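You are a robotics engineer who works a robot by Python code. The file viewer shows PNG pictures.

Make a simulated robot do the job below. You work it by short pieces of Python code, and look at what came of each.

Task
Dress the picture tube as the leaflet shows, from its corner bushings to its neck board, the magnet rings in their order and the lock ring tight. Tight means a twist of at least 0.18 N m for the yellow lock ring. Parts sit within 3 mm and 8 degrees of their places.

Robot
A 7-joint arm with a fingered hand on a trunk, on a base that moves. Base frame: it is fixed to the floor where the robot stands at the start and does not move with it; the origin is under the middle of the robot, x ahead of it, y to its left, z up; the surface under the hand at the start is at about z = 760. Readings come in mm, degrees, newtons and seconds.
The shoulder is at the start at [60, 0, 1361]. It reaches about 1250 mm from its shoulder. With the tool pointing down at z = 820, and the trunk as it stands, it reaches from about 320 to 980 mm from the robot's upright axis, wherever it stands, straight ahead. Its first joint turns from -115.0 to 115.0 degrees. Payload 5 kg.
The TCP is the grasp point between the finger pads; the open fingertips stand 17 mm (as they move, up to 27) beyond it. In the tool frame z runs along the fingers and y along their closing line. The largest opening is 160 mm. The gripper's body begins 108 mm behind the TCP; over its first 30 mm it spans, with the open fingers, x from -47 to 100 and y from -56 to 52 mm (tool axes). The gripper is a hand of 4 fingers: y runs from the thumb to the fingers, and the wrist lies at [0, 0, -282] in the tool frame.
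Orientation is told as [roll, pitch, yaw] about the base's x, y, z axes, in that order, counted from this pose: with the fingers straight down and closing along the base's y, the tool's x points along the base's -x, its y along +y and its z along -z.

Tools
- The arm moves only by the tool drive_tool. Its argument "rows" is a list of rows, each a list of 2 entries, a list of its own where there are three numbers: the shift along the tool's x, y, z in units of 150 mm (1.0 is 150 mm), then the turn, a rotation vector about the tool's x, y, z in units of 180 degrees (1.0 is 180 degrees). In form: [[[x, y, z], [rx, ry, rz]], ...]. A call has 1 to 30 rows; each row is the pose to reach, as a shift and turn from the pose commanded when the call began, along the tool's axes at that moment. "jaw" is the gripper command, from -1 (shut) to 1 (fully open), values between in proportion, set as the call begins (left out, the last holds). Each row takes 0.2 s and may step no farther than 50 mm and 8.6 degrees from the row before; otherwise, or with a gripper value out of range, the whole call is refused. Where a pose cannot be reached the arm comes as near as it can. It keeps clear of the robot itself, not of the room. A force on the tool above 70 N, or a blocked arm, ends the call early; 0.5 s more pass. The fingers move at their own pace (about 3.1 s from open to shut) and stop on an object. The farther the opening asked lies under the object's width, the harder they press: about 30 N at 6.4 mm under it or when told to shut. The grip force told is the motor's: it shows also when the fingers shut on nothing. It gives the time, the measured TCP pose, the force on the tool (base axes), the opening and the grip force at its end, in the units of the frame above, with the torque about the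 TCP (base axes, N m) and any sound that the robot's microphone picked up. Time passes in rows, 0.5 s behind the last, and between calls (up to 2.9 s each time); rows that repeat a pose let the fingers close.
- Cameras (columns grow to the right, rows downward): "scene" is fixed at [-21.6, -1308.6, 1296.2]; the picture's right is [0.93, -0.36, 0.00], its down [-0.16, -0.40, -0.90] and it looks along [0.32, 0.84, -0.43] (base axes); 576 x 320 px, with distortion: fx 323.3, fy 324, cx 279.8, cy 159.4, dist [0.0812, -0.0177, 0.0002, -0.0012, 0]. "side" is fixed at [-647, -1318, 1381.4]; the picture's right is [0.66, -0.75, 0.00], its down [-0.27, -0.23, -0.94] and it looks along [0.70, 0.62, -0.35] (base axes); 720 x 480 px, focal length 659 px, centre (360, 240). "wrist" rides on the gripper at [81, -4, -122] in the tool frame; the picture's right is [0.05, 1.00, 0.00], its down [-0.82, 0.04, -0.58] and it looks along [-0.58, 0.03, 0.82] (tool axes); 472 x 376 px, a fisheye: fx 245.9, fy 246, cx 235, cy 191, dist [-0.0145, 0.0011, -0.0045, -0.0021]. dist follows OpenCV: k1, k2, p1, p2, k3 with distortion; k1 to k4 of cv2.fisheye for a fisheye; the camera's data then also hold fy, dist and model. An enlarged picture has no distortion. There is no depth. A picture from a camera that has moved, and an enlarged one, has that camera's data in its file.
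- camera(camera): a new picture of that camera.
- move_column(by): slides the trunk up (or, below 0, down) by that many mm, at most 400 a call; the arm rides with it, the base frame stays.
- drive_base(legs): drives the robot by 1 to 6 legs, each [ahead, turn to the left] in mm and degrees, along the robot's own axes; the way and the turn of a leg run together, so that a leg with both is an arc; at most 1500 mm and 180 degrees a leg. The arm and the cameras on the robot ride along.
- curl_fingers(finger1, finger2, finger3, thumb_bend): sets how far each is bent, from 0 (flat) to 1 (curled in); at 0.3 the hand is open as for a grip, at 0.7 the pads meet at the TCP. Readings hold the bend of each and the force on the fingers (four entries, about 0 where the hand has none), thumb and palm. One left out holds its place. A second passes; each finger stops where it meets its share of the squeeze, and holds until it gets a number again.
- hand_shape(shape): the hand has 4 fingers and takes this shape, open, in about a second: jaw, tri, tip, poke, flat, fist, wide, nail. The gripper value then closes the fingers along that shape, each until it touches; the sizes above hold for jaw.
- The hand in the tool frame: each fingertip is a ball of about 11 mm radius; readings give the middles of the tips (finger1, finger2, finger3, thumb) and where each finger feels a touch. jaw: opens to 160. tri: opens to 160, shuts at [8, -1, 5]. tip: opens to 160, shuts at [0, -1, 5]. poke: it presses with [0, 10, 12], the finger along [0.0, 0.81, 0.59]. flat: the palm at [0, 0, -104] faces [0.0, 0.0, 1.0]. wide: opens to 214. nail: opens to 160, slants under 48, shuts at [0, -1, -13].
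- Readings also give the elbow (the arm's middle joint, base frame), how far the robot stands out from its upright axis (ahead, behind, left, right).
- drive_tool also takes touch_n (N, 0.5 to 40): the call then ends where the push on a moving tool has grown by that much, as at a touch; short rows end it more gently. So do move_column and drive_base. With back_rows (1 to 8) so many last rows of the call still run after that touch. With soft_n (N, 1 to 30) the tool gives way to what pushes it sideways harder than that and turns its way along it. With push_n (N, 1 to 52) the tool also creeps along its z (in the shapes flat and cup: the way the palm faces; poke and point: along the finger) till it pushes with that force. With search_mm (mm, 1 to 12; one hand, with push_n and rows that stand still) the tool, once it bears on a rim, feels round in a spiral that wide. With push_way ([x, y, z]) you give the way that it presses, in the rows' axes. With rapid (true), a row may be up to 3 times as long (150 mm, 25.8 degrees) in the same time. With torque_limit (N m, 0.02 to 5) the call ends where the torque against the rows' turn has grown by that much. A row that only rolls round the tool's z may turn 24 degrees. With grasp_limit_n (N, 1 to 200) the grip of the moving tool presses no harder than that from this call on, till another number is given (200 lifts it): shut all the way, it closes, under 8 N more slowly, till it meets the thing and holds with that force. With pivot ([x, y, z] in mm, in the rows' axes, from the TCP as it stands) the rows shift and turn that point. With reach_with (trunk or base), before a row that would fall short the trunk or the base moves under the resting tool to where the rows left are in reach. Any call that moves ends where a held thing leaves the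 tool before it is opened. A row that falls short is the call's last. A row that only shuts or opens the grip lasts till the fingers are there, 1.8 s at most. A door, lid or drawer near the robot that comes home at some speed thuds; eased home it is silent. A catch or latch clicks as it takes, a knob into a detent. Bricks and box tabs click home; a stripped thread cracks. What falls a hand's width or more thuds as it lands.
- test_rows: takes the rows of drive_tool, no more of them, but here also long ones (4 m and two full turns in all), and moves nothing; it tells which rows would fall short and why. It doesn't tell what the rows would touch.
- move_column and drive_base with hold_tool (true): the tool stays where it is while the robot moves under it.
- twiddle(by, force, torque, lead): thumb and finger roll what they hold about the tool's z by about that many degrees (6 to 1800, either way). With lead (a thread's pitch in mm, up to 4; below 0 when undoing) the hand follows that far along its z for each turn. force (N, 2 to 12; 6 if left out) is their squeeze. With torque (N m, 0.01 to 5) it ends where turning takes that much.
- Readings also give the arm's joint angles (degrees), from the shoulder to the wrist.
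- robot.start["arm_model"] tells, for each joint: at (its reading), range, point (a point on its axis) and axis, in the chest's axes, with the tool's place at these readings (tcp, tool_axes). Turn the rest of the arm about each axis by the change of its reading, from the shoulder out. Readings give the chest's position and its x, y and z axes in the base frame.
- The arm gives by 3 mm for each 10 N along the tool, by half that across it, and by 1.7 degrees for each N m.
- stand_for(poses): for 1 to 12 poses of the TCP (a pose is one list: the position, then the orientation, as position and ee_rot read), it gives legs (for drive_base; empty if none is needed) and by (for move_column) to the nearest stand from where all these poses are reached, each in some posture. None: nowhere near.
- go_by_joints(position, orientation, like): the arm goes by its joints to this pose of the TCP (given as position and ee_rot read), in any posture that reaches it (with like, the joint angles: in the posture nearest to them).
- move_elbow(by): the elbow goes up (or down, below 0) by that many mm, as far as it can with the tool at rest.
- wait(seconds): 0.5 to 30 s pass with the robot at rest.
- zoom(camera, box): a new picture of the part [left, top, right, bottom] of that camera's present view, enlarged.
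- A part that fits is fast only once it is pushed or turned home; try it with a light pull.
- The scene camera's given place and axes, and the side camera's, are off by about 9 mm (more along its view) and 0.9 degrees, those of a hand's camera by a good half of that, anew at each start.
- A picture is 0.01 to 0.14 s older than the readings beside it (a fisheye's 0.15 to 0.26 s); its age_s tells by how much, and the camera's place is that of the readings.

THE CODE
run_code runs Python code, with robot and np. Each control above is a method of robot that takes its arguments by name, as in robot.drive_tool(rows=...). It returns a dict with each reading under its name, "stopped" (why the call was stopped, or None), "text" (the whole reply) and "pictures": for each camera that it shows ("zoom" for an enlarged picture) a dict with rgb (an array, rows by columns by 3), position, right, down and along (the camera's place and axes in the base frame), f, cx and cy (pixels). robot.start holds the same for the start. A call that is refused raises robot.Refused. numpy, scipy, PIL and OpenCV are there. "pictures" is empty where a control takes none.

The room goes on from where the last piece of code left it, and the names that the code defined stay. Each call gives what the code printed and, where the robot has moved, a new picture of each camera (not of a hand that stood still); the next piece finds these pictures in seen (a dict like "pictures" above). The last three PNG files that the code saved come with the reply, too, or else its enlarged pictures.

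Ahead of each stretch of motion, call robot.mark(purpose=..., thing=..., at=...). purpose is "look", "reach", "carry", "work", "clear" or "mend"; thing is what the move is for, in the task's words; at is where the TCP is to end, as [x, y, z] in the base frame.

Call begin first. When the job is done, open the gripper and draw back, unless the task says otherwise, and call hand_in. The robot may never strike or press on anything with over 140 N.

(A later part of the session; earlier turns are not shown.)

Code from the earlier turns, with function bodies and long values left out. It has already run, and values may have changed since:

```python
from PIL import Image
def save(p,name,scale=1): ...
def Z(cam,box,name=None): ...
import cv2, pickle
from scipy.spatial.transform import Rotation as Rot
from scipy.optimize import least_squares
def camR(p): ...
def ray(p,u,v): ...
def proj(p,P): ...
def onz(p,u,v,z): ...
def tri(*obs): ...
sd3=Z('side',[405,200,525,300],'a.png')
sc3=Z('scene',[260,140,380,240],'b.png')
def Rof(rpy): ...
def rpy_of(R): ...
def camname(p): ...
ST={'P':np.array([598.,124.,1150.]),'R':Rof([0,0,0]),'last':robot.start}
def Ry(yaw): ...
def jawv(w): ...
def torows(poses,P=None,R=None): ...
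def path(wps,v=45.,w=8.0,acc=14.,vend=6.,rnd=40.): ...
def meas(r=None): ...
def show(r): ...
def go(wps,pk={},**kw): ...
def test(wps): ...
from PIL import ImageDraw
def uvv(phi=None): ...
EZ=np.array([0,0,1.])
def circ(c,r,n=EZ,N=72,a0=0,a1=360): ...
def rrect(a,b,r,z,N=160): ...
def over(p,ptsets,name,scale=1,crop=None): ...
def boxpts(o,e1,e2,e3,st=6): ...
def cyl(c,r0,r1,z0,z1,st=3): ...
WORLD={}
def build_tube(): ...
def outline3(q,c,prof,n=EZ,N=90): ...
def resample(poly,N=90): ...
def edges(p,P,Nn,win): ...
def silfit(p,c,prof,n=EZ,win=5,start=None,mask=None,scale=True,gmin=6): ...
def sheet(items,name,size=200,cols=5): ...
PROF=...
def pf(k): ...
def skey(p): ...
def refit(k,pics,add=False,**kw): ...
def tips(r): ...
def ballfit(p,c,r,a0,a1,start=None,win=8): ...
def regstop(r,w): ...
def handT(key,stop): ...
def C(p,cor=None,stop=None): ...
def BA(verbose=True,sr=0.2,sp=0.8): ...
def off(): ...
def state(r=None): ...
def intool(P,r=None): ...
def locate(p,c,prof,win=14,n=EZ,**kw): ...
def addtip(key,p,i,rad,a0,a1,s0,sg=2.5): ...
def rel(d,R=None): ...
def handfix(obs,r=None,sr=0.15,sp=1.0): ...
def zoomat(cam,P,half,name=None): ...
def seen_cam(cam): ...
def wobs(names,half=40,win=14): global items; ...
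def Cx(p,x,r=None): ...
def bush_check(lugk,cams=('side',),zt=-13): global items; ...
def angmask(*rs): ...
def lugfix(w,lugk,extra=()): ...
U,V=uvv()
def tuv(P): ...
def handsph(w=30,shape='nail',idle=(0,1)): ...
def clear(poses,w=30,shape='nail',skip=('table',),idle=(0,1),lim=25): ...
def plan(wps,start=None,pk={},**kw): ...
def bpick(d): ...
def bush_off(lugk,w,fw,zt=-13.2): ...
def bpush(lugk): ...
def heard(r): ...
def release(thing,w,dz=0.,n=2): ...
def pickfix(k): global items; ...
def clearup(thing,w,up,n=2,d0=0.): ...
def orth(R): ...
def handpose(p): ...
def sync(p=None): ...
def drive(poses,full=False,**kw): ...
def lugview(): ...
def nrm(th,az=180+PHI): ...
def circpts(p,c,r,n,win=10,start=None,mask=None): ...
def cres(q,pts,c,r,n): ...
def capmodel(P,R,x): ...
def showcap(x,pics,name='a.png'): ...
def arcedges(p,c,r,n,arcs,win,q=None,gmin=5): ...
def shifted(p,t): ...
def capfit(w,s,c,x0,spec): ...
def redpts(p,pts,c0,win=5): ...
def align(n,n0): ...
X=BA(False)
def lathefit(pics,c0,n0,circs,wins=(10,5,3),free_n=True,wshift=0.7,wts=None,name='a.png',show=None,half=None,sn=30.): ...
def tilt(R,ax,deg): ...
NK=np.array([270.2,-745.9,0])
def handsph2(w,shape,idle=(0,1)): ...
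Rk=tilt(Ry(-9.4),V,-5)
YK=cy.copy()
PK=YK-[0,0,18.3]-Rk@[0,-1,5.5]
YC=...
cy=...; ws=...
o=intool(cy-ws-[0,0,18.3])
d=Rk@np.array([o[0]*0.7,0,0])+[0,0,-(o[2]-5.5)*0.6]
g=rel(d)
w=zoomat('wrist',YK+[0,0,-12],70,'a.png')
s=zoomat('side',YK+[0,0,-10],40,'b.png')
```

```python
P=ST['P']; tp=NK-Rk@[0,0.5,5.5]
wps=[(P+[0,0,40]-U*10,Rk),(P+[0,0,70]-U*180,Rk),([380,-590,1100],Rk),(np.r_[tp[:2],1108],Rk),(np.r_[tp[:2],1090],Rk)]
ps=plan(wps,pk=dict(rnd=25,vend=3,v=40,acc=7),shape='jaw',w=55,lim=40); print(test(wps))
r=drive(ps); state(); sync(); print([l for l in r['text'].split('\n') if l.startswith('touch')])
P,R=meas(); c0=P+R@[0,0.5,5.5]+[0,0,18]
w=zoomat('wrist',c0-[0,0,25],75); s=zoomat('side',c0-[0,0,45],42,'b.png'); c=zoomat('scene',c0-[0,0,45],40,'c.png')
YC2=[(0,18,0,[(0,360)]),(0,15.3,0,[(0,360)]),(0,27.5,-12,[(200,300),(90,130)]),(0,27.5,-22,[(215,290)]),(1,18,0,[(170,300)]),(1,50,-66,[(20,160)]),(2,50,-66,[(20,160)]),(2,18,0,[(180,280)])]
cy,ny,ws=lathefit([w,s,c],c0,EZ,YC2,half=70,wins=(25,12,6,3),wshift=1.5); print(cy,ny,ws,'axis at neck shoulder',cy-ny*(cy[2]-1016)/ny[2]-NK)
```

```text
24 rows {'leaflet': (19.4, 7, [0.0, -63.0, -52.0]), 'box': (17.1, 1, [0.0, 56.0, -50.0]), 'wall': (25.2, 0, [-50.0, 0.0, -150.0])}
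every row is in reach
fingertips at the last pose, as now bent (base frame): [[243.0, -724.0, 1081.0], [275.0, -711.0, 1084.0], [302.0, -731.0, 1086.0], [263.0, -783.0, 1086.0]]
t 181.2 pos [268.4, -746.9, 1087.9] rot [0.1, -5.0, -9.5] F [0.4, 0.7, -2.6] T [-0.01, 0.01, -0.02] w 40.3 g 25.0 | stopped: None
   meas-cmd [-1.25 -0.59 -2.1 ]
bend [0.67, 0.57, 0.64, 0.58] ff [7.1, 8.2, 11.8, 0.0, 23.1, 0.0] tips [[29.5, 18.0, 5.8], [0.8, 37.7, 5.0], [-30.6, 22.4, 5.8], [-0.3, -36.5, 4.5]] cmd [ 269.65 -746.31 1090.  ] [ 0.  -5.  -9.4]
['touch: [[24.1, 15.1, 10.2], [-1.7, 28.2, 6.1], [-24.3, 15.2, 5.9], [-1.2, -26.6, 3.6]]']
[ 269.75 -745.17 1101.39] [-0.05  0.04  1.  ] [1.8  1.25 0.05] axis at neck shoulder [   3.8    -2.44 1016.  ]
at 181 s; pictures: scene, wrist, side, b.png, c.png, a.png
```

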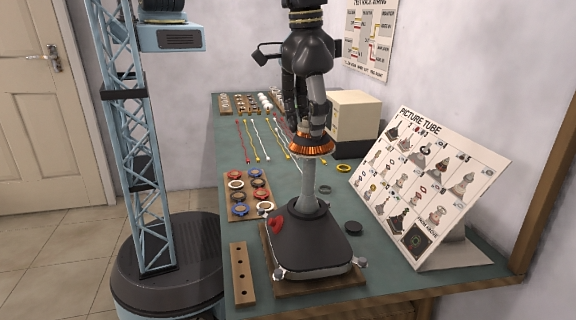

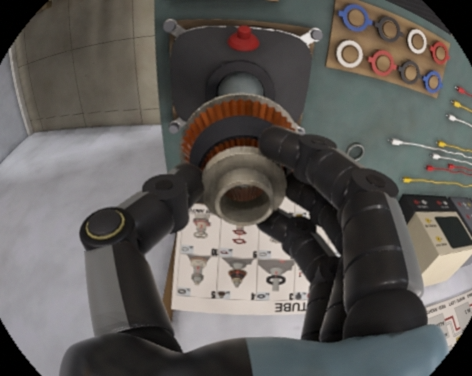

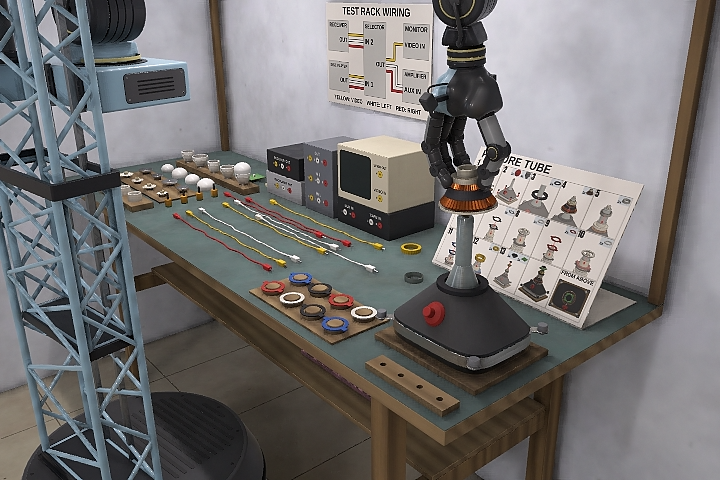

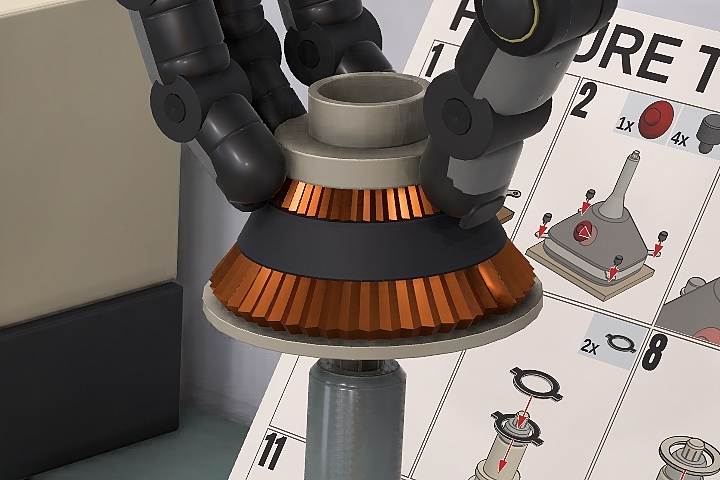

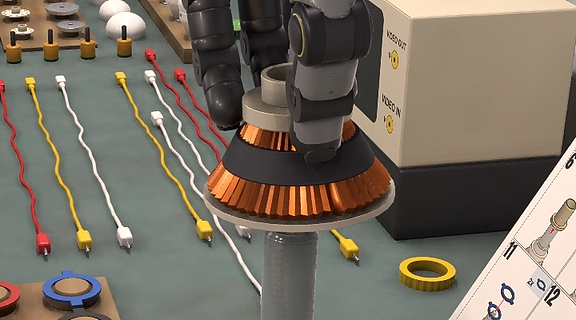

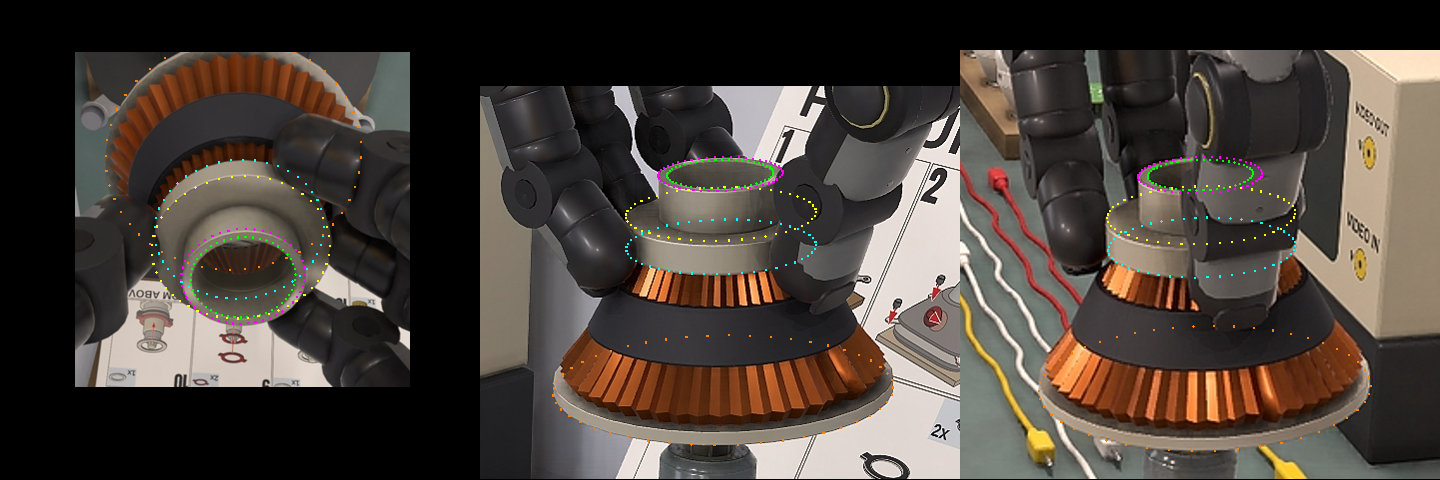

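```python
def sidepts(p,c,r_,z0,z1,n=EZ,win=4,N=25,sides=(1,-1),q=None):
    q=q or C(p); out=[]
    for sg in sides:
        A=np.array([np.array(c)+n*z for z in np.linspace(z0,z1,N)]); d=A-q['position']; t=np.cross(n,d); t/=np.linalg.norm(t,axis=1)[:,None]
        a=proj(q,A+sg*r_*t); b=proj(q,A+sg*(r_+1)*t); Nn=(b-a)/np.linalg.norm(b-a,axis=1)[:,None]; d_,g_=edges(p,a,Nn,win); out.append((a+d_[:,None]*Nn)[g_>5])
    return np.vstack(out)
def lineres(q,pts,c,n,r_):
    d=np.c_[(pts[:,0]-q['cx'])/q['f'],(pts[:,1]-q['cy'])/q['f'],np.ones(len(pts))]@camR(q); t=np.cross(d,n); t/=np.linalg.norm(t,axis=1)[:,None]
    return np.abs(t@(c-q['position']))-r_
sn_=zoomat('side',NK+[0,0,970],36); cn_=zoomat('scene',NK+[0,0,970],32)
npics=[sn_,cn_,sd3,sc3]; y=np.array([NK[0],NK[1],0,0,14.5])
for win in(6,3):
    n=np.array([y[2],y[3],1]); c_=np.array([y[0],y[1],970]); D=[sidepts(p,c_,y[4],-40,38,n,win) for p in npics]
    y=least_squares(lambda y:np.concatenate([lineres(C(p),d_,np.array([y[0],y[1],970]),np.array([y[2],y[3],1]),y[4]) for p,d_ in zip(npics,D)]+[y[2:4]*30]),y,loss='cauchy',f_scale=0.15).x
print('neck',y[:2],y[2:4]*57.3,y[4])
for rb,zb__ in((49,-64),(49,-65),(49.5,-65),(50,-65)):
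    YC2=[(0,18,0,[(0,360)]),(0,15.3,0,[(0,360)]),(0,27.5,-12,[(200,300),(90,130)]),(0,27.5,-22,[(215,290)]),(1,18,0,[(170,300)]),(1,27.5,-22,[(60,120)]),(1,rb,zb__,[(10,170)]),(2,rb,zb__,[(10,170)]),(2,18,0,[(180,280)]),(2,27.5,-22,[(100,170)])]
    cy2,ny2,ws=lathefit([w,s,c],cy,ny,YC2,half=62,wins=(8,4,3),wshift=1.5,name='a.png' if rb==49.5 else None); print(rb,zb__,cy2,ny2*57.3,ws)
```

```text
neck [ 270.06 -745.81] [-0.09 -0.02] 14.32903348994602
49 -64 [ 270.72 -743.4  1101.35] [-2.18  4.26 57.1 ] [2.4  2.82 0.7 ]
49 -65 [ 268.1  -747.25 1101.64] [-3.42  0.68 57.19] [ 0.36 -0.64 -0.02]
49.5 -65 [ 268.5  -746.78 1101.54] [-3.32  0.84 57.2 ] [ 0.68 -0.19 -0.  ]
50 -65 [ 268.89 -746.33 1101.46] [-3.32  1.11 57.19] [ 1.07  0.22 -0.05]
at 181 s; pictures: a.png
```

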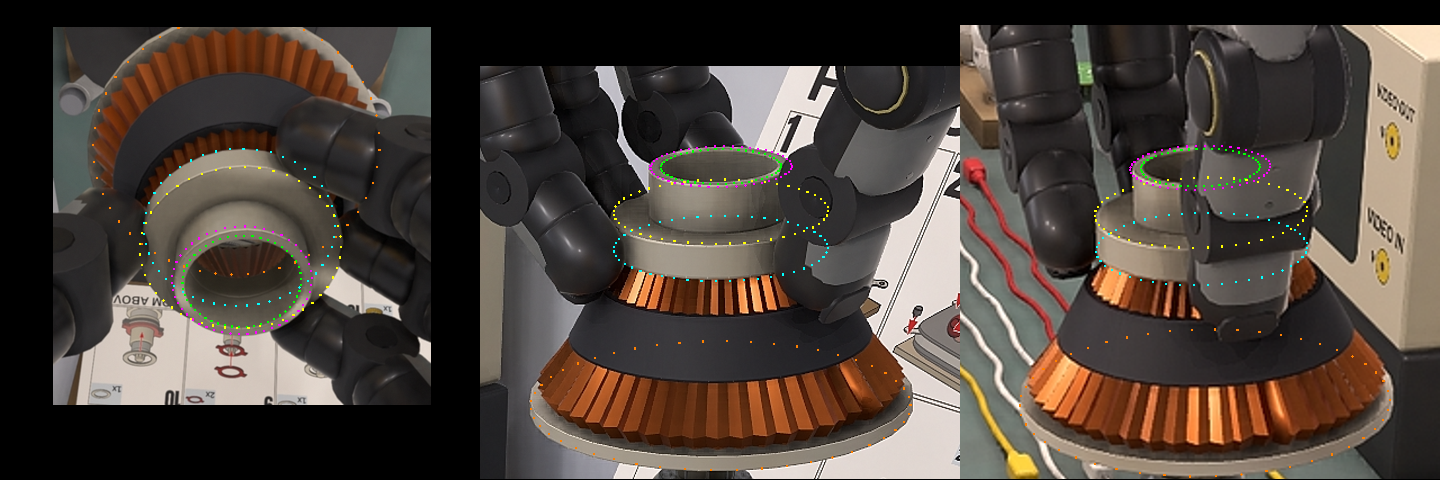

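```python
NK=np.array([270.06,-745.8,0]); cy=np.array([268.5,-746.8,1101.5]); ny=np.array([-3.32,0.85,57.2]); ny/=np.linalg.norm(ny)
def aimpart(c,n,ws,ztarget,ax=None,yawfix=0.):
    """commanded pose that brings part point c (axis n) onto the neck axis at height ztarget"""
    ax=NK if ax is None else ax
    Q=Rot.from_euler('z',yawfix,degrees=True).as_matrix()@align(n,EZ); Pt=meas()[0]+ws
    Pn=np.r_[ax[:2],ztarget]+Q@(Pt-c); return ST['P']+(Pn-Pt),Q@ST['R']
P1,R1=aimpart(cy,ny,np.array([0.7,-0.2,0]),1095); print(P1,rpy_of(R1))
r=go([(P1,R1),(P1-[0,0,42],R1)],pk=dict(v=14,w=3,acc=5,vend=5,rnd=4))
r=go([rel([0,0,-50])],pk=dict(v=5,acc=5,vend=5),touch_n=5); state(); sync()
s=zoomat('side',NK+[0,0,1000],45,'b.png'); w=Z('wrist',[175,120,315,260],'a.png')
```

```text
[ 270.46 -745.12 1083.59] [ 0.3  -1.58 -9.42]
t 183.6 pos [268.9, -744.7, 1042.7] rot [0.4, -1.6, -9.5] F [0.3, 0.2, -2.5] T [0.02, 0.02, -0.02] w 40.0 g 25.0 | stopped: None
   meas-cmd [-1.56  0.42  1.11]
t 186.2 pos [269.8, -745.8, 992.9] rot [0.5, -1.6, -9.5] F [-1.8, -0.6, -2.7] T [0.0, 0.02, 0.01] w 39.5 g 25.0 | stopped: None
   meas-cmd [-0.66 -0.68  1.31]
bend [0.67, 0.57, 0.65, 0.58] ff [6.7, 7.8, 12.3, 0.0, 23.5, 0.1] tips [[29.9, 18.5, 5.4], [0.8, 37.7, 5.0], [-30.6, 22.4, 5.8], [-0.3, -36.5, 4.5]] cmd [ 270.46 -745.12  991.59] [ 0.3  -1.58 -9.42]
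at 186 s; pictures: scene, wrist, side, b.png, a.png
```

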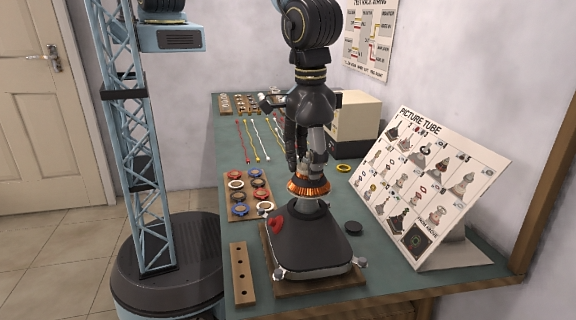

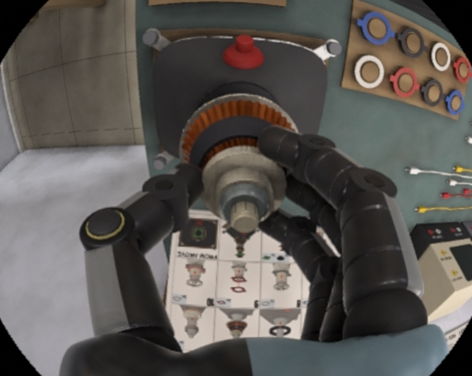

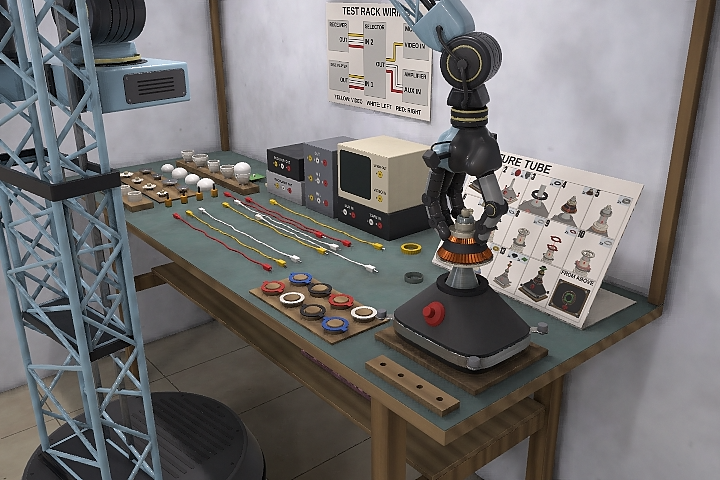

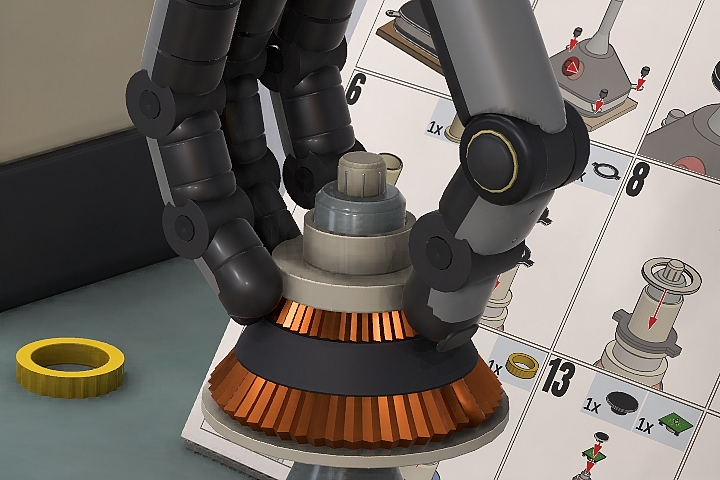

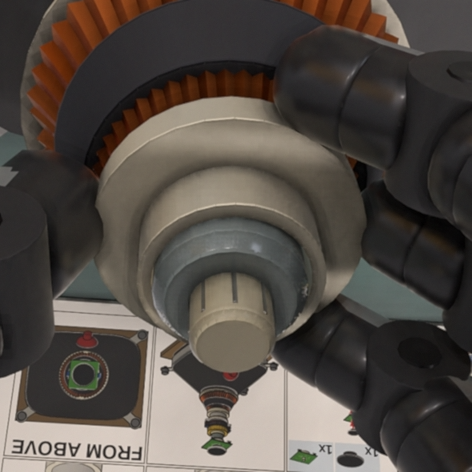

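```python
import inspect
print(list(WORLD.keys()))
p1=zoomat('side',[270,-746,960],45,'a.png'); p2=zoomat('scene',[270,-746,960],45,'b.png')
```

```text
['funnel', 'neck', 'leaflet', 'table', 'plate', 'lug--', 'lug-+', 'lug+-', 'lug++', 'blackcap', 'holder', 'ringboard', 'anodecap', 'rubber', 'box', 'wall', 'yellow']
at 186 s; pictures: a.png, b.png
```

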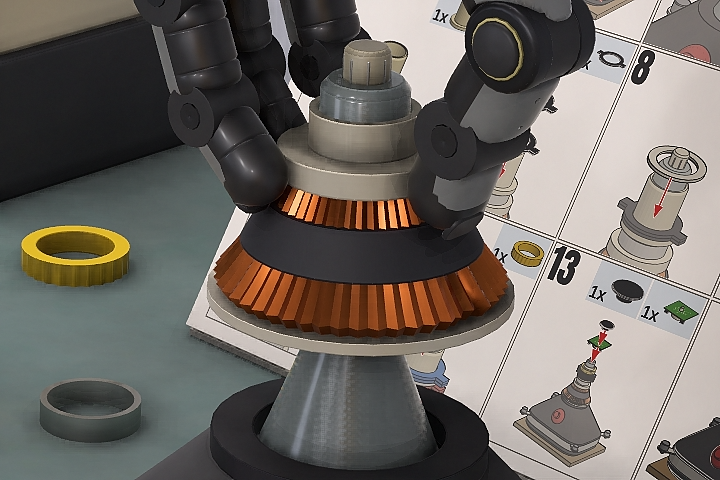

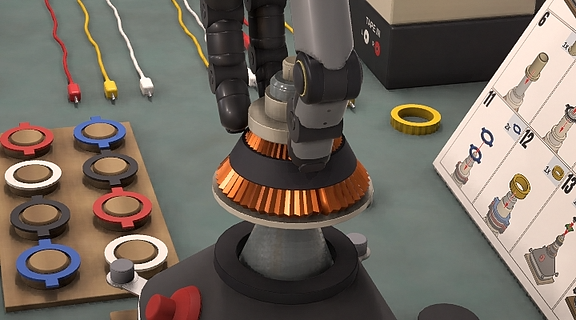

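```python
robot.mark(purpose='carry',thing='yoke',at=[270,-746,944])
P0=ST['P'].copy()
ps=[(P0+[0,0,-5*(i+1)],ST['R']) for i in range(9)]+[(P0+[0,0,-45-2.5*(i+1)],ST['R']) for i in range(4)]
r=drive(ps,touch_n=7)
p1=zoomat('side',[270,-746,930],45,'a.png'); p2=zoomat('scene',[270,-746,930],45,'b.png')
```

```text
t 189.2 pos [270.3, -747.1, 946.8] rot [0.6, -1.5, -9.4] F [-1.3, 0.2, -1.0] T [0.09, 0.06, -0.02] w 40.0 g 25.3 | stopped: stopped in row 12: the force on the tool changed by as much as was asked; the commanded pose now lies on the row's line, as far along as the tool got
   meas-cmd [-0.16 -1.98  0.  ]
at 189 s; pictures: scene, wrist, side, a.png, b.png
```

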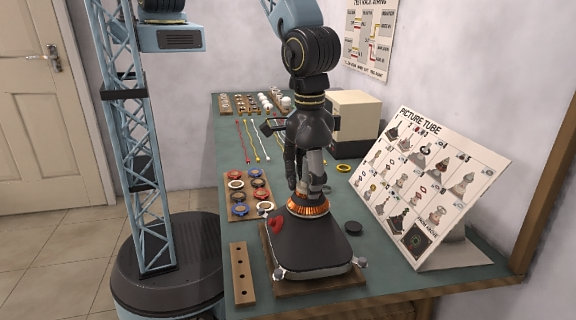

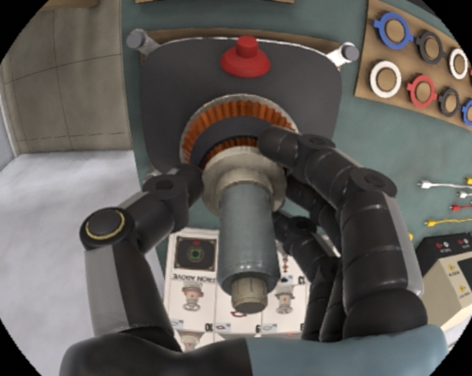

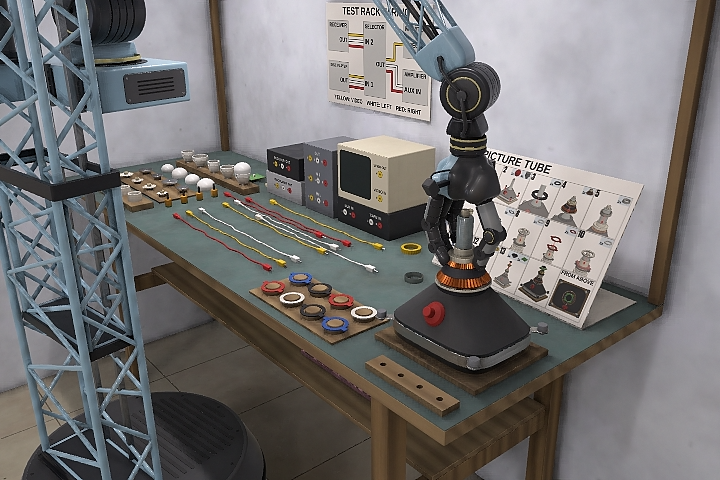

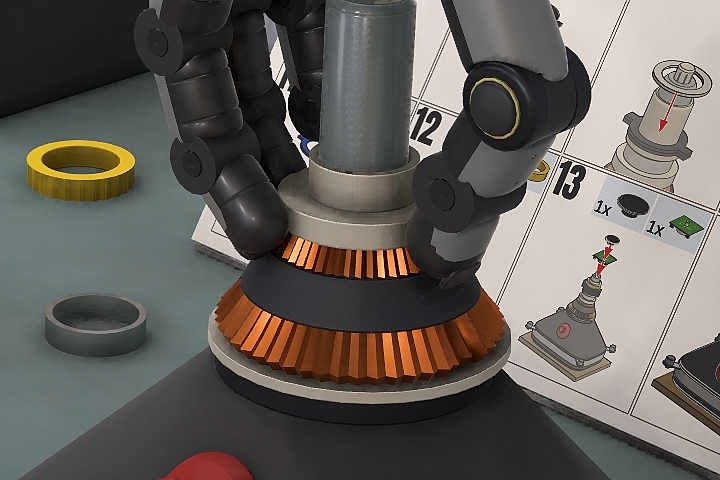

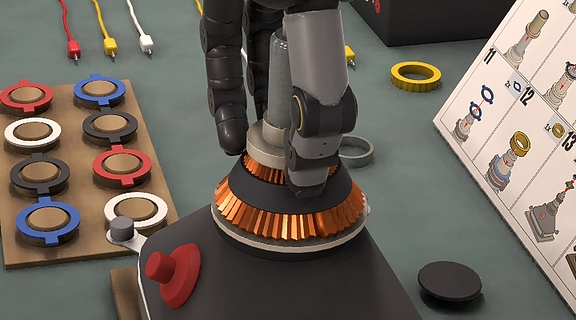

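```python
robot.mark(purpose='work',thing='yoke',at=[270,-746,944])
g=rel([0,0,0])
r=drive([g]*6,push_n=14,full=True)
p1=zoomat('side',[270,-746,930],45,'a.png'); p2=zoomat('scene',[270,-746,930],45,'b.png')
```

```text
time_s: 190.6
position: [268.0, -746.9, 945.8]
ee_rot: [0.7, -1.3, -9.5]
ft_force: [-1.0, 2.4, 11.4]
mean force: [-0.97, 1.49, 8.01]
torque: [0.36, 0.13, -0.04]
grip_width: 40.3
grip_force: 24.8
shape: jaw
bend: [0.67, 0.57, 0.65, 0.58]
finger forces: [13.7, 8.4, 14.5, 0.0, 23.1, 0.1]
fingertips: [[29.9, 18.5, 5.4], [0.8, 37.7, 5.0], [-30.6, 22.4, 5.8], [-0.3, -36.5, 4.5]]
touch: [[23.9, 15.1, 13.8], [-1.1, 28.6, 5.8], [-24.6, 17.3, 5.2], [-1.5, -26.8, 3.3]]
joint angles: [77.5, 60.1, 4.2, 81.2, -3.4, 39.0, -153.3]
elbow: [161.9, -443.9, 1558.1]
joints allow a turn about the tool's z of: [360.0, -50.0]
trunk travel left (down, up): [-702.0, 288.0]
robot x, y, heading: [0.6, 0.8, -0.1]
stands out: [323.0, 310.0, 350.0, 835.0]
chest position: [-1.6, 0.4, 1347.3]
chest axes: [[1.0, 0.0, 0.0002], [0.0, 1.0, -0.0004], [-0.0002, 0.0004, 1.0]]
   meas-cmd [-2.62 -1.78  4.72]
at 191 s; pictures: scene, wrist, side, a.png, b.png
```

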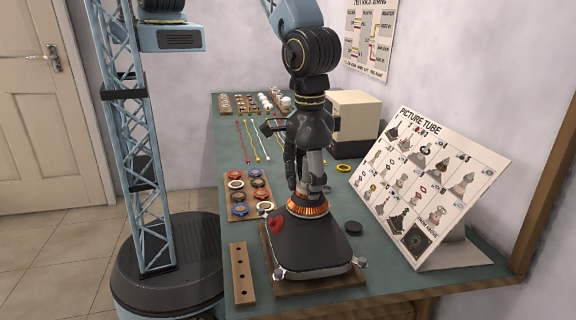

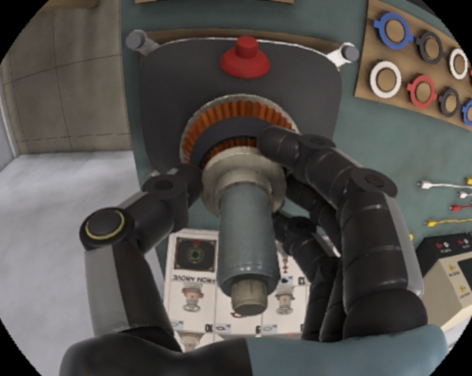

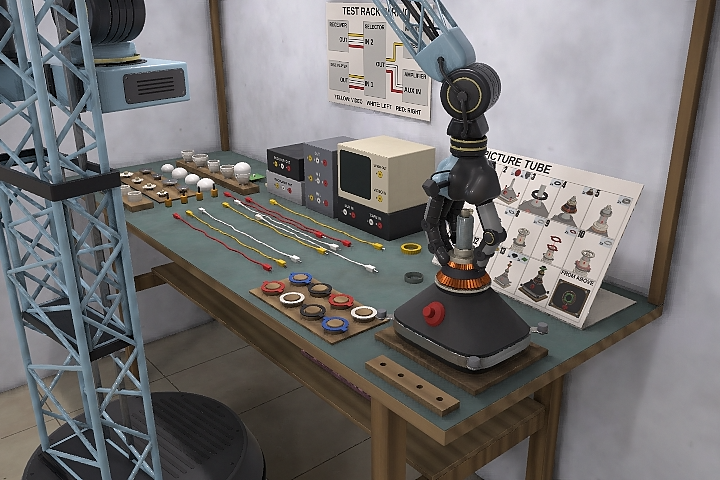

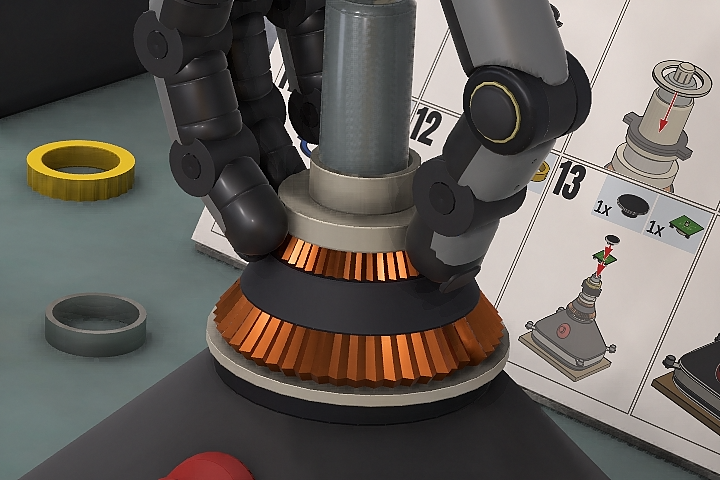

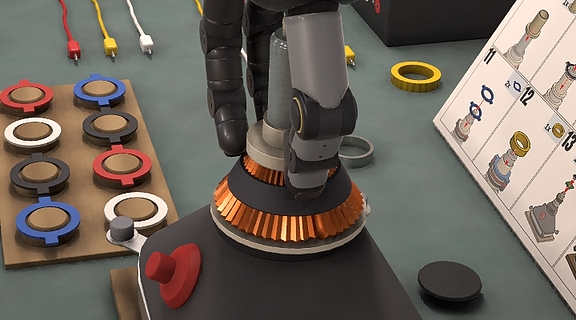

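```python
ps_=zoomat('side',[270,-746,925],40); pc_=zoomat('scene',[270,-746,925],30); pw_=zoomat('wrist',[270,-746,945],70)
print(PROF.get('yoke') if isinstance(PROF,dict) else PROF)
c0=np.r_[NK[:2],958]
im=over(ps_,[circ(c0,18),circ(c0-12*EZ,27.5),circ(c0-22*EZ,27.5),circ(c0-65*EZ,49.5),circ(np.r_[NK[:2],1016],14.4)],'a.png',1.5)
im=over(pc_,[circ(c0,18),circ(c0-12*EZ,27.5),circ(c0-22*EZ,27.5),circ(c0-65*EZ,49.5)],'b.png',1.5)
p=zoomat('side',[456,-503,770],18,'c.png')
```

```text
None
at 191 s; pictures: a.png, b.png, c.png
```

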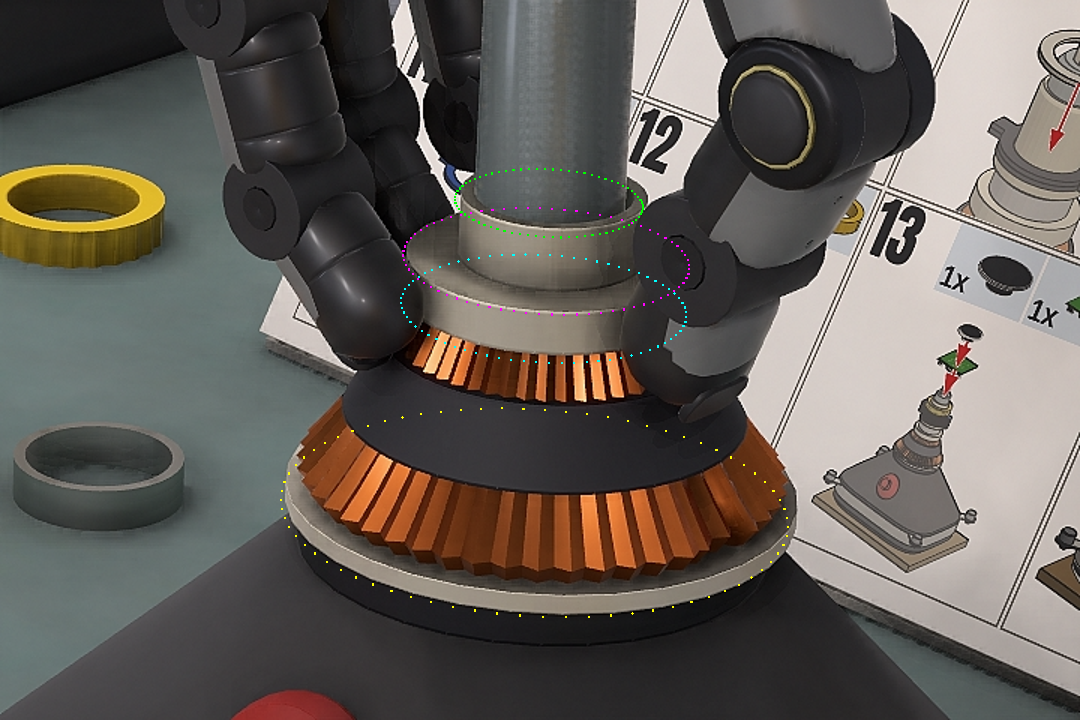

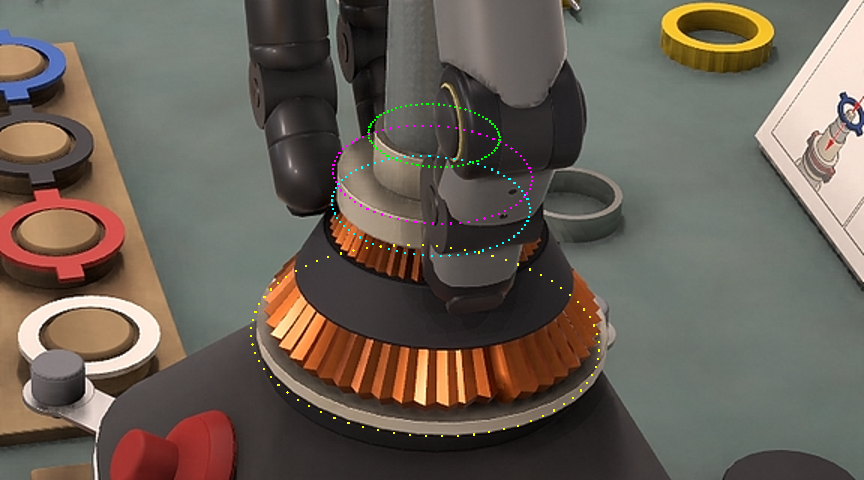

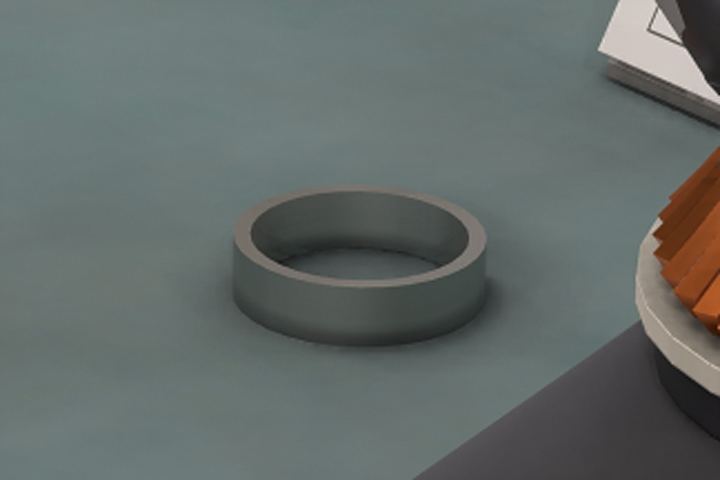

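```python
def ortho(p,x0,x1,y0,y1,z,s=2.,name=None):
    q=C(p); xs=np.arange(x0,x1,1/s); ys=np.arange(y1,y0,-1/s); Xg,Yg=np.meshgrid(xs,ys)
    uv=proj(q,np.c_[Xg.ravel(),Yg.ravel(),np.full(Xg.size,z)]).astype(np.float32)
    im=cv2.remap(p['rgb'],uv[:,0].reshape(Xg.shape),uv[:,1].reshape(Xg.shape),cv2.INTER_CUBIC)
    im=Image.fromarray(im); d=ImageDraw.Draw(im)
    for x in range(int(np.ceil(x0/50)*50),int(x1),50):
        d.line([((x-x0)*s,0),((x-x0)*s,8)],fill='#ffff00'); d.text(((x-x0)*s+2,8),str(x),fill='#ffff00')
        for y in range(int(np.ceil(y0/50)*50),int(y1),50): d.ellipse([(x-x0)*s-1,(y1-y)*s-1,(x-x0)*s+1,(y1-y)*s+1],fill='#00ffff')
    for y in range(int(np.ceil(y0/50)*50),int(y1),50): d.text((2,(y1-y)*s-5),str(y),fill='#ffff00')
    if name: im.save(name)
    return im
import cv2
p=zoomat('side',[400,-420,765],70); ortho(p,250,620,-600,-250,764,2.,'a.png')
pcs=zoomat('side',[456,-503,770],25); pcc=zoomat('scene',[456,-503,770],20)
c,n,ws=lathefit([pcs],X['clamp'],EZ,[(0,21,0,[(-180,180)]),(0,18.4,0,[(-180,180)])],free_n=False,name='b.png')
print(c, X['clamp'])
print(robot.start['arm_model'])
```

```text
[ 456.04 -503.05  770.34] [ 456.04 -503.05  770.34]
{'at': [-7.34, 26.35, 6.7, 119.85, -5.24, 34.05, -72.31], 'range': [[-112.0, 112.0], [-18.0, 155.0], [-147.0, 147.0], [2.0, 147.0], [-164.0, 164.0], [-115.0, 115.0], [-172.0, 172.0]], 'point': [[59.9, -0.1, -99.9], [59.9, -0.2, 0.1], [125.8, 8.3, 134.3], [317.1, 38.0, 428.4], [431.0, 70.3, 330.3], [598.1, 123.8, 70.8], [598.1, 123.9, 0.8]], 'axis': [[0.0001, 0.0001, -1.0], [-0.1278, 0.9918, 0.0001], [0.4402, 0.0566, 0.8961], [-0.2306, 0.9717, 0.0519], [0.5335, 0.1708, -0.8284], [-0.304, 0.9527, 0.0007], [0.0, 0.0008, -1.0]], 'slides': [False, False, False, False, False, False, False], 'tcp': [598.1, 124.0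, -211.0], 'tool_axes': [[-1.0, -0.0002, 0.0], [-0.0002, 1.0, 0.0008], [0.0, 0.0008, -1.0]]}
at 191 s; pictures: a.png, b.png
```

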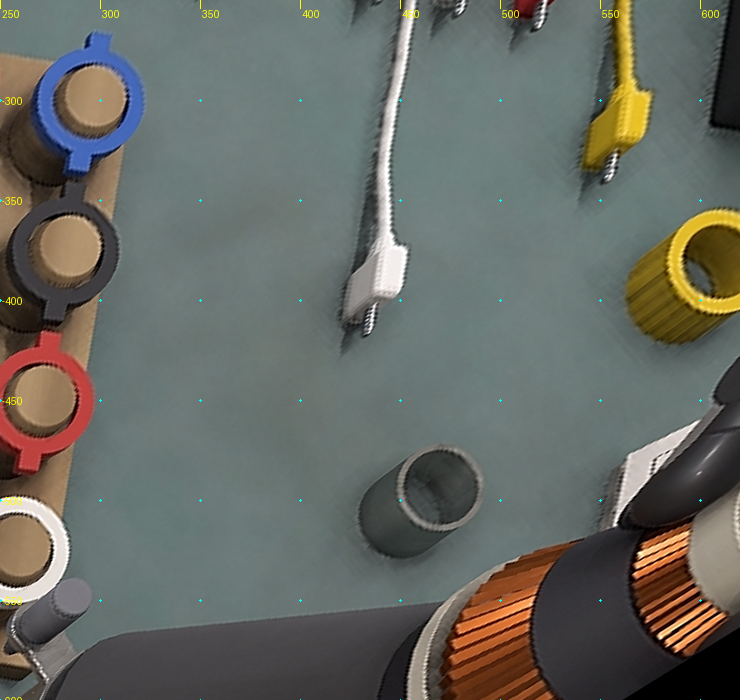

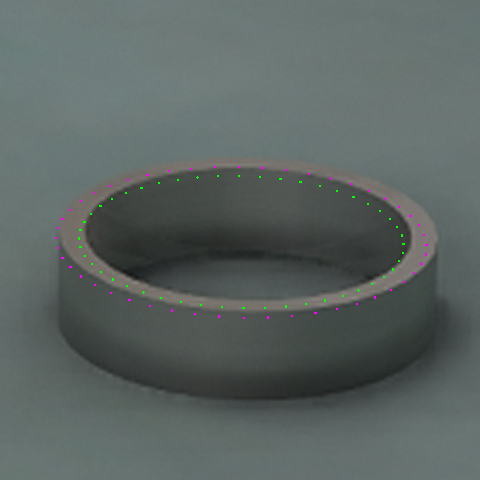

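```python
ALL=[(-179,179)]
c,n,ws=lathefit([pcs,pcc],X['clamp'],EZ,[(0,21.2,0,ALL),(0,18.4,0,ALL),(1,21.2,0,[(-100,60)]),(1,18.4,0,[(-100,60)])],free_n=False,name='b.png')
print(c, X['clamp'])
WORLD.pop('rubber',None); WORLD.pop('anodecap',None)
WORLD['yoke']=np.vstack([cyl(NK,49.5,49.5,893,897),cyl(NK,47,27,897,936),cyl(NK,27.5,27.5,936,947),cyl(NK,18,18,947,959)])
WORLD['plug']=boxpts([424,-421,760],[16,0,0],[8,60,0],[0,0,12],st=4)
Pc=np.r_[c[:2],860]
wps=[(np.r_[ST['P'][:2],1075],Ry(-9.4)),(np.array([400,-580,1040]),Ry(-20)),(Pc,Ry(-25))]
ps=plan(wps,pk=dict(rnd=25),shape='jaw',w=75,lim=60)
print(test(wps))
print(clear([(np.r_[c[:2],760],Ry(-25))],w=48,shape='nail',lim=60))
```

```text
[ 457.14 -503.15  771.03] [ 456.04 -503.05  770.34]
15 rows {'funnel': (48.1, 0, [0.0, -50.0, 4.0]), 'neck': (19.8, 0, [0.0, 44.0, -82.0]), 'yoke': (9.5, 0, [0.0, -50.0, 4.0])}
every row is in reach
fingertips at the last pose, as now bent (base frame): [[437.0, -476.0, 852.0], [472.0, -471.0, 852.0], [493.0, -497.0, 852.0], [441.0, -537.0, 854.0]]
{'leaflet': (45.0, 0, [-35.0, 86.0, -23.0]), 'yellow': (22.7, 0, [-30.0, 124.0, -15.0]), 'plug': (11.5, 0, [35.0, 86.0, -23.0])}
at 191 s; pictures: scene, wrist, side, b.png
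```

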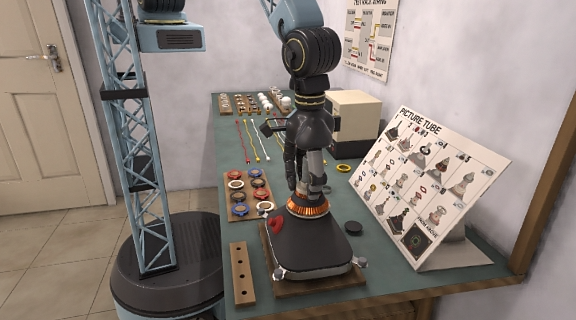

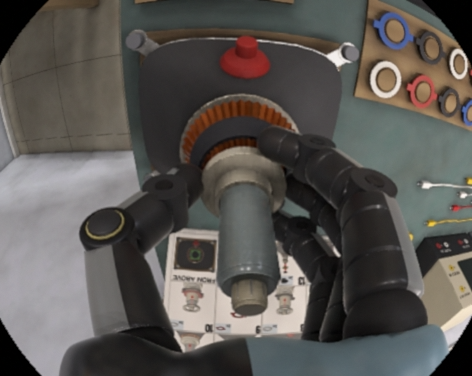

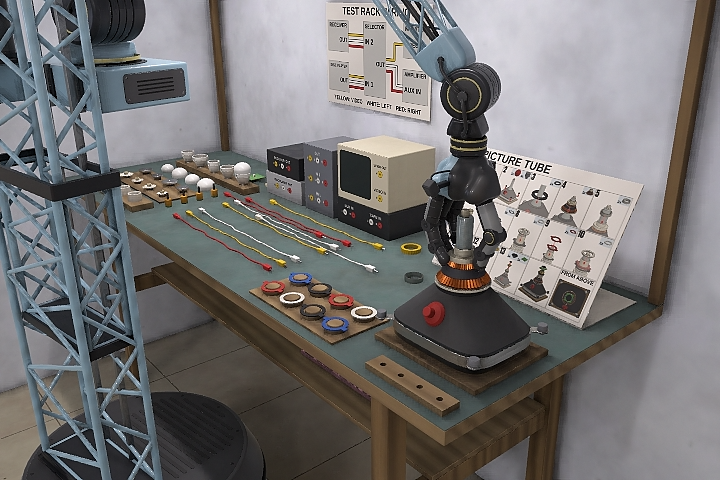

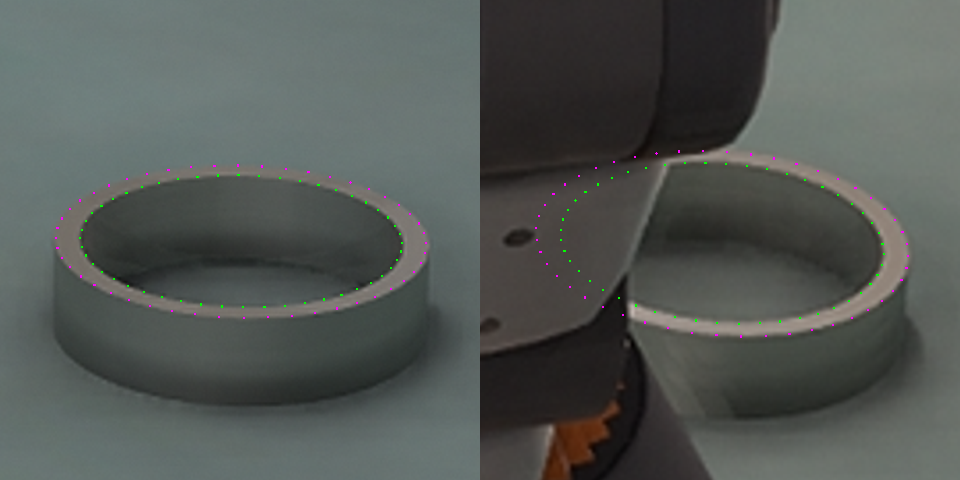

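```python
X['clamp']=c.copy()
Pm,Rm=meas()
robot.mark(purpose='clear',thing='yoke',at=[270,-746,1070])
g=(np.r_[ST['P'][:2],946.],ST['R'])
sv=ST['P'].copy(); ST['P']=g[0]
up=path([(np.r_[g[0][:2],1060],Ry(-9.4))],acc=10,vend=30); ST['P']=sv
r=drive([g]*3+up,jaw=jawv(80))
if not r['stopped']:
    robot.mark(purpose='reach',thing='grey clamp ring',at=[457,-503,850])
    wps=[(np.array([400,-580,1050]),Ry(-20)),(np.r_[c[:2],850],Ry(-25))]
    ps=plan(wps,pk=dict(rnd=50),shape='jaw',w=80,lim=60)
    r=drive(ps)
    r=robot.hand_shape(shape='nail'); ST['last']=r; state()
```

```text
t 193.4 pos [269.4, -745.7, 1057.6] rot [0.1, 0.1, -9.5] F [0.1, -0.6, 0.5] T [-0.04, 0.01, 0.03] w 79.4 g 0.0 | stopped: None
   meas-cmd [-1.22 -0.58 -2.4 ]
13 rows {'neck': (16.3, 4, [0.0, -53.0, 4.0])}
t 196.4 pos [454.2, -505.6, 849.3] rot [0.0, 0.0, -25.1] F [-0.2, -0.1, 0.5] T [0.02, 0.01, -0.01] w 79.4 g 0.1 | stopped: None
   meas-cmd [-2.94 -2.45 -0.7 ]
bend [0.09, 0.31, 0.08, 0.32] ff [0.0, 0.0, 0.0, 0.0, 0.0, 0.0] tips [[29.8, 116.5, -9.1], [-0.9, 89.4, 6.4], [-29.9, 118.2, -9.9], [-0.2, -88.1, 5.6]] cmd [ 457.14 -503.15  850.  ] [  0.   0. -25.]
at 197 s; pictures: scene, wrist, side
```

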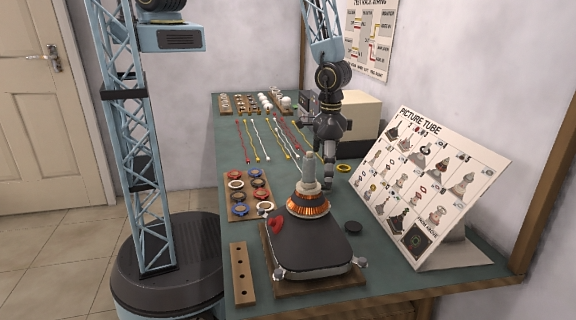

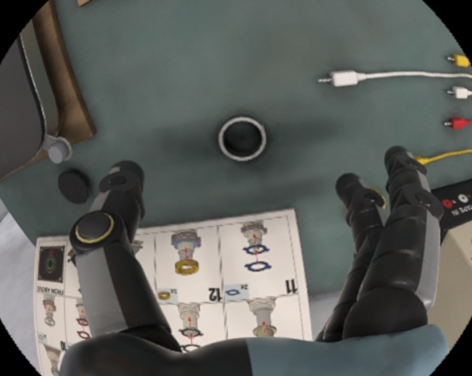

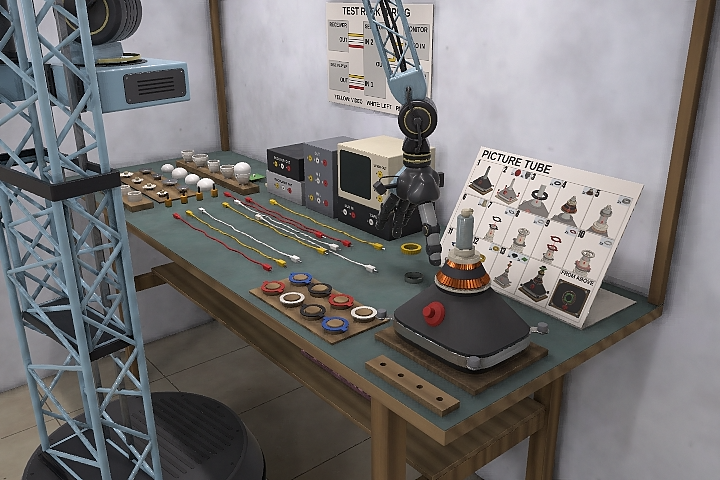

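```python
sync()
pns=zoomat('side',[270,-746,985],40); pnc=zoomat('scene',[270,-746,985],30)
cy,ny,_=lathefit([pns,pnc],np.r_[NK[:2],959],EZ,[(0,18,0,[(-10,190)]),(1,18,0,[(-10,190)]),(0,27.5,-12,[(-40,220)]),(1,27.5,-12,[(-40,220)]),(0,27.5,-22,[(0,180)]),(1,27.5,-22,[(0,180)])],name='a.png')
print('yoke',cy,ny)
cn,nn,_=lathefit([pns,pnc],np.r_[NK[:2],1016],EZ,[(i,14.4,dz,[(-25,25),(155,205)]) for i in (0,1) for dz in (-5,-15,-25,-35,-45)],free_n=False,name='b.png',half=45)
print('neck',cn,NK)
pw=zoomat('wrist',X['clamp'],45); pcs=zoomat('side',X['clamp'],25); pcc=zoomat('scene',X['clamp'],20)
c,n,ws=lathefit([pcs,pw],X['clamp'],EZ,[(0,21.3,0,ALL),(0,18.4,0,ALL),(1,21.3,0,ALL),(1,18.4,0,ALL)],free_n=False,name='c.png',wshift=3)
print(c,ws,meas()[0],ST['P'])
```

```text
yoke [ 271.63 -745.99  958.96] [0.02 0.03 1.  ]
neck [ 270.04 -745.83 1015.93] [ 270.06 -745.8     0.  ]
[ 451.62 -507.2   774.07] [-2.51 -4.45  0.52] [ 454.   -505.05  849.99] [ 457.14 -503.15  850.  ]
at 197 s; pictures: a.png, b.png, c.png
```

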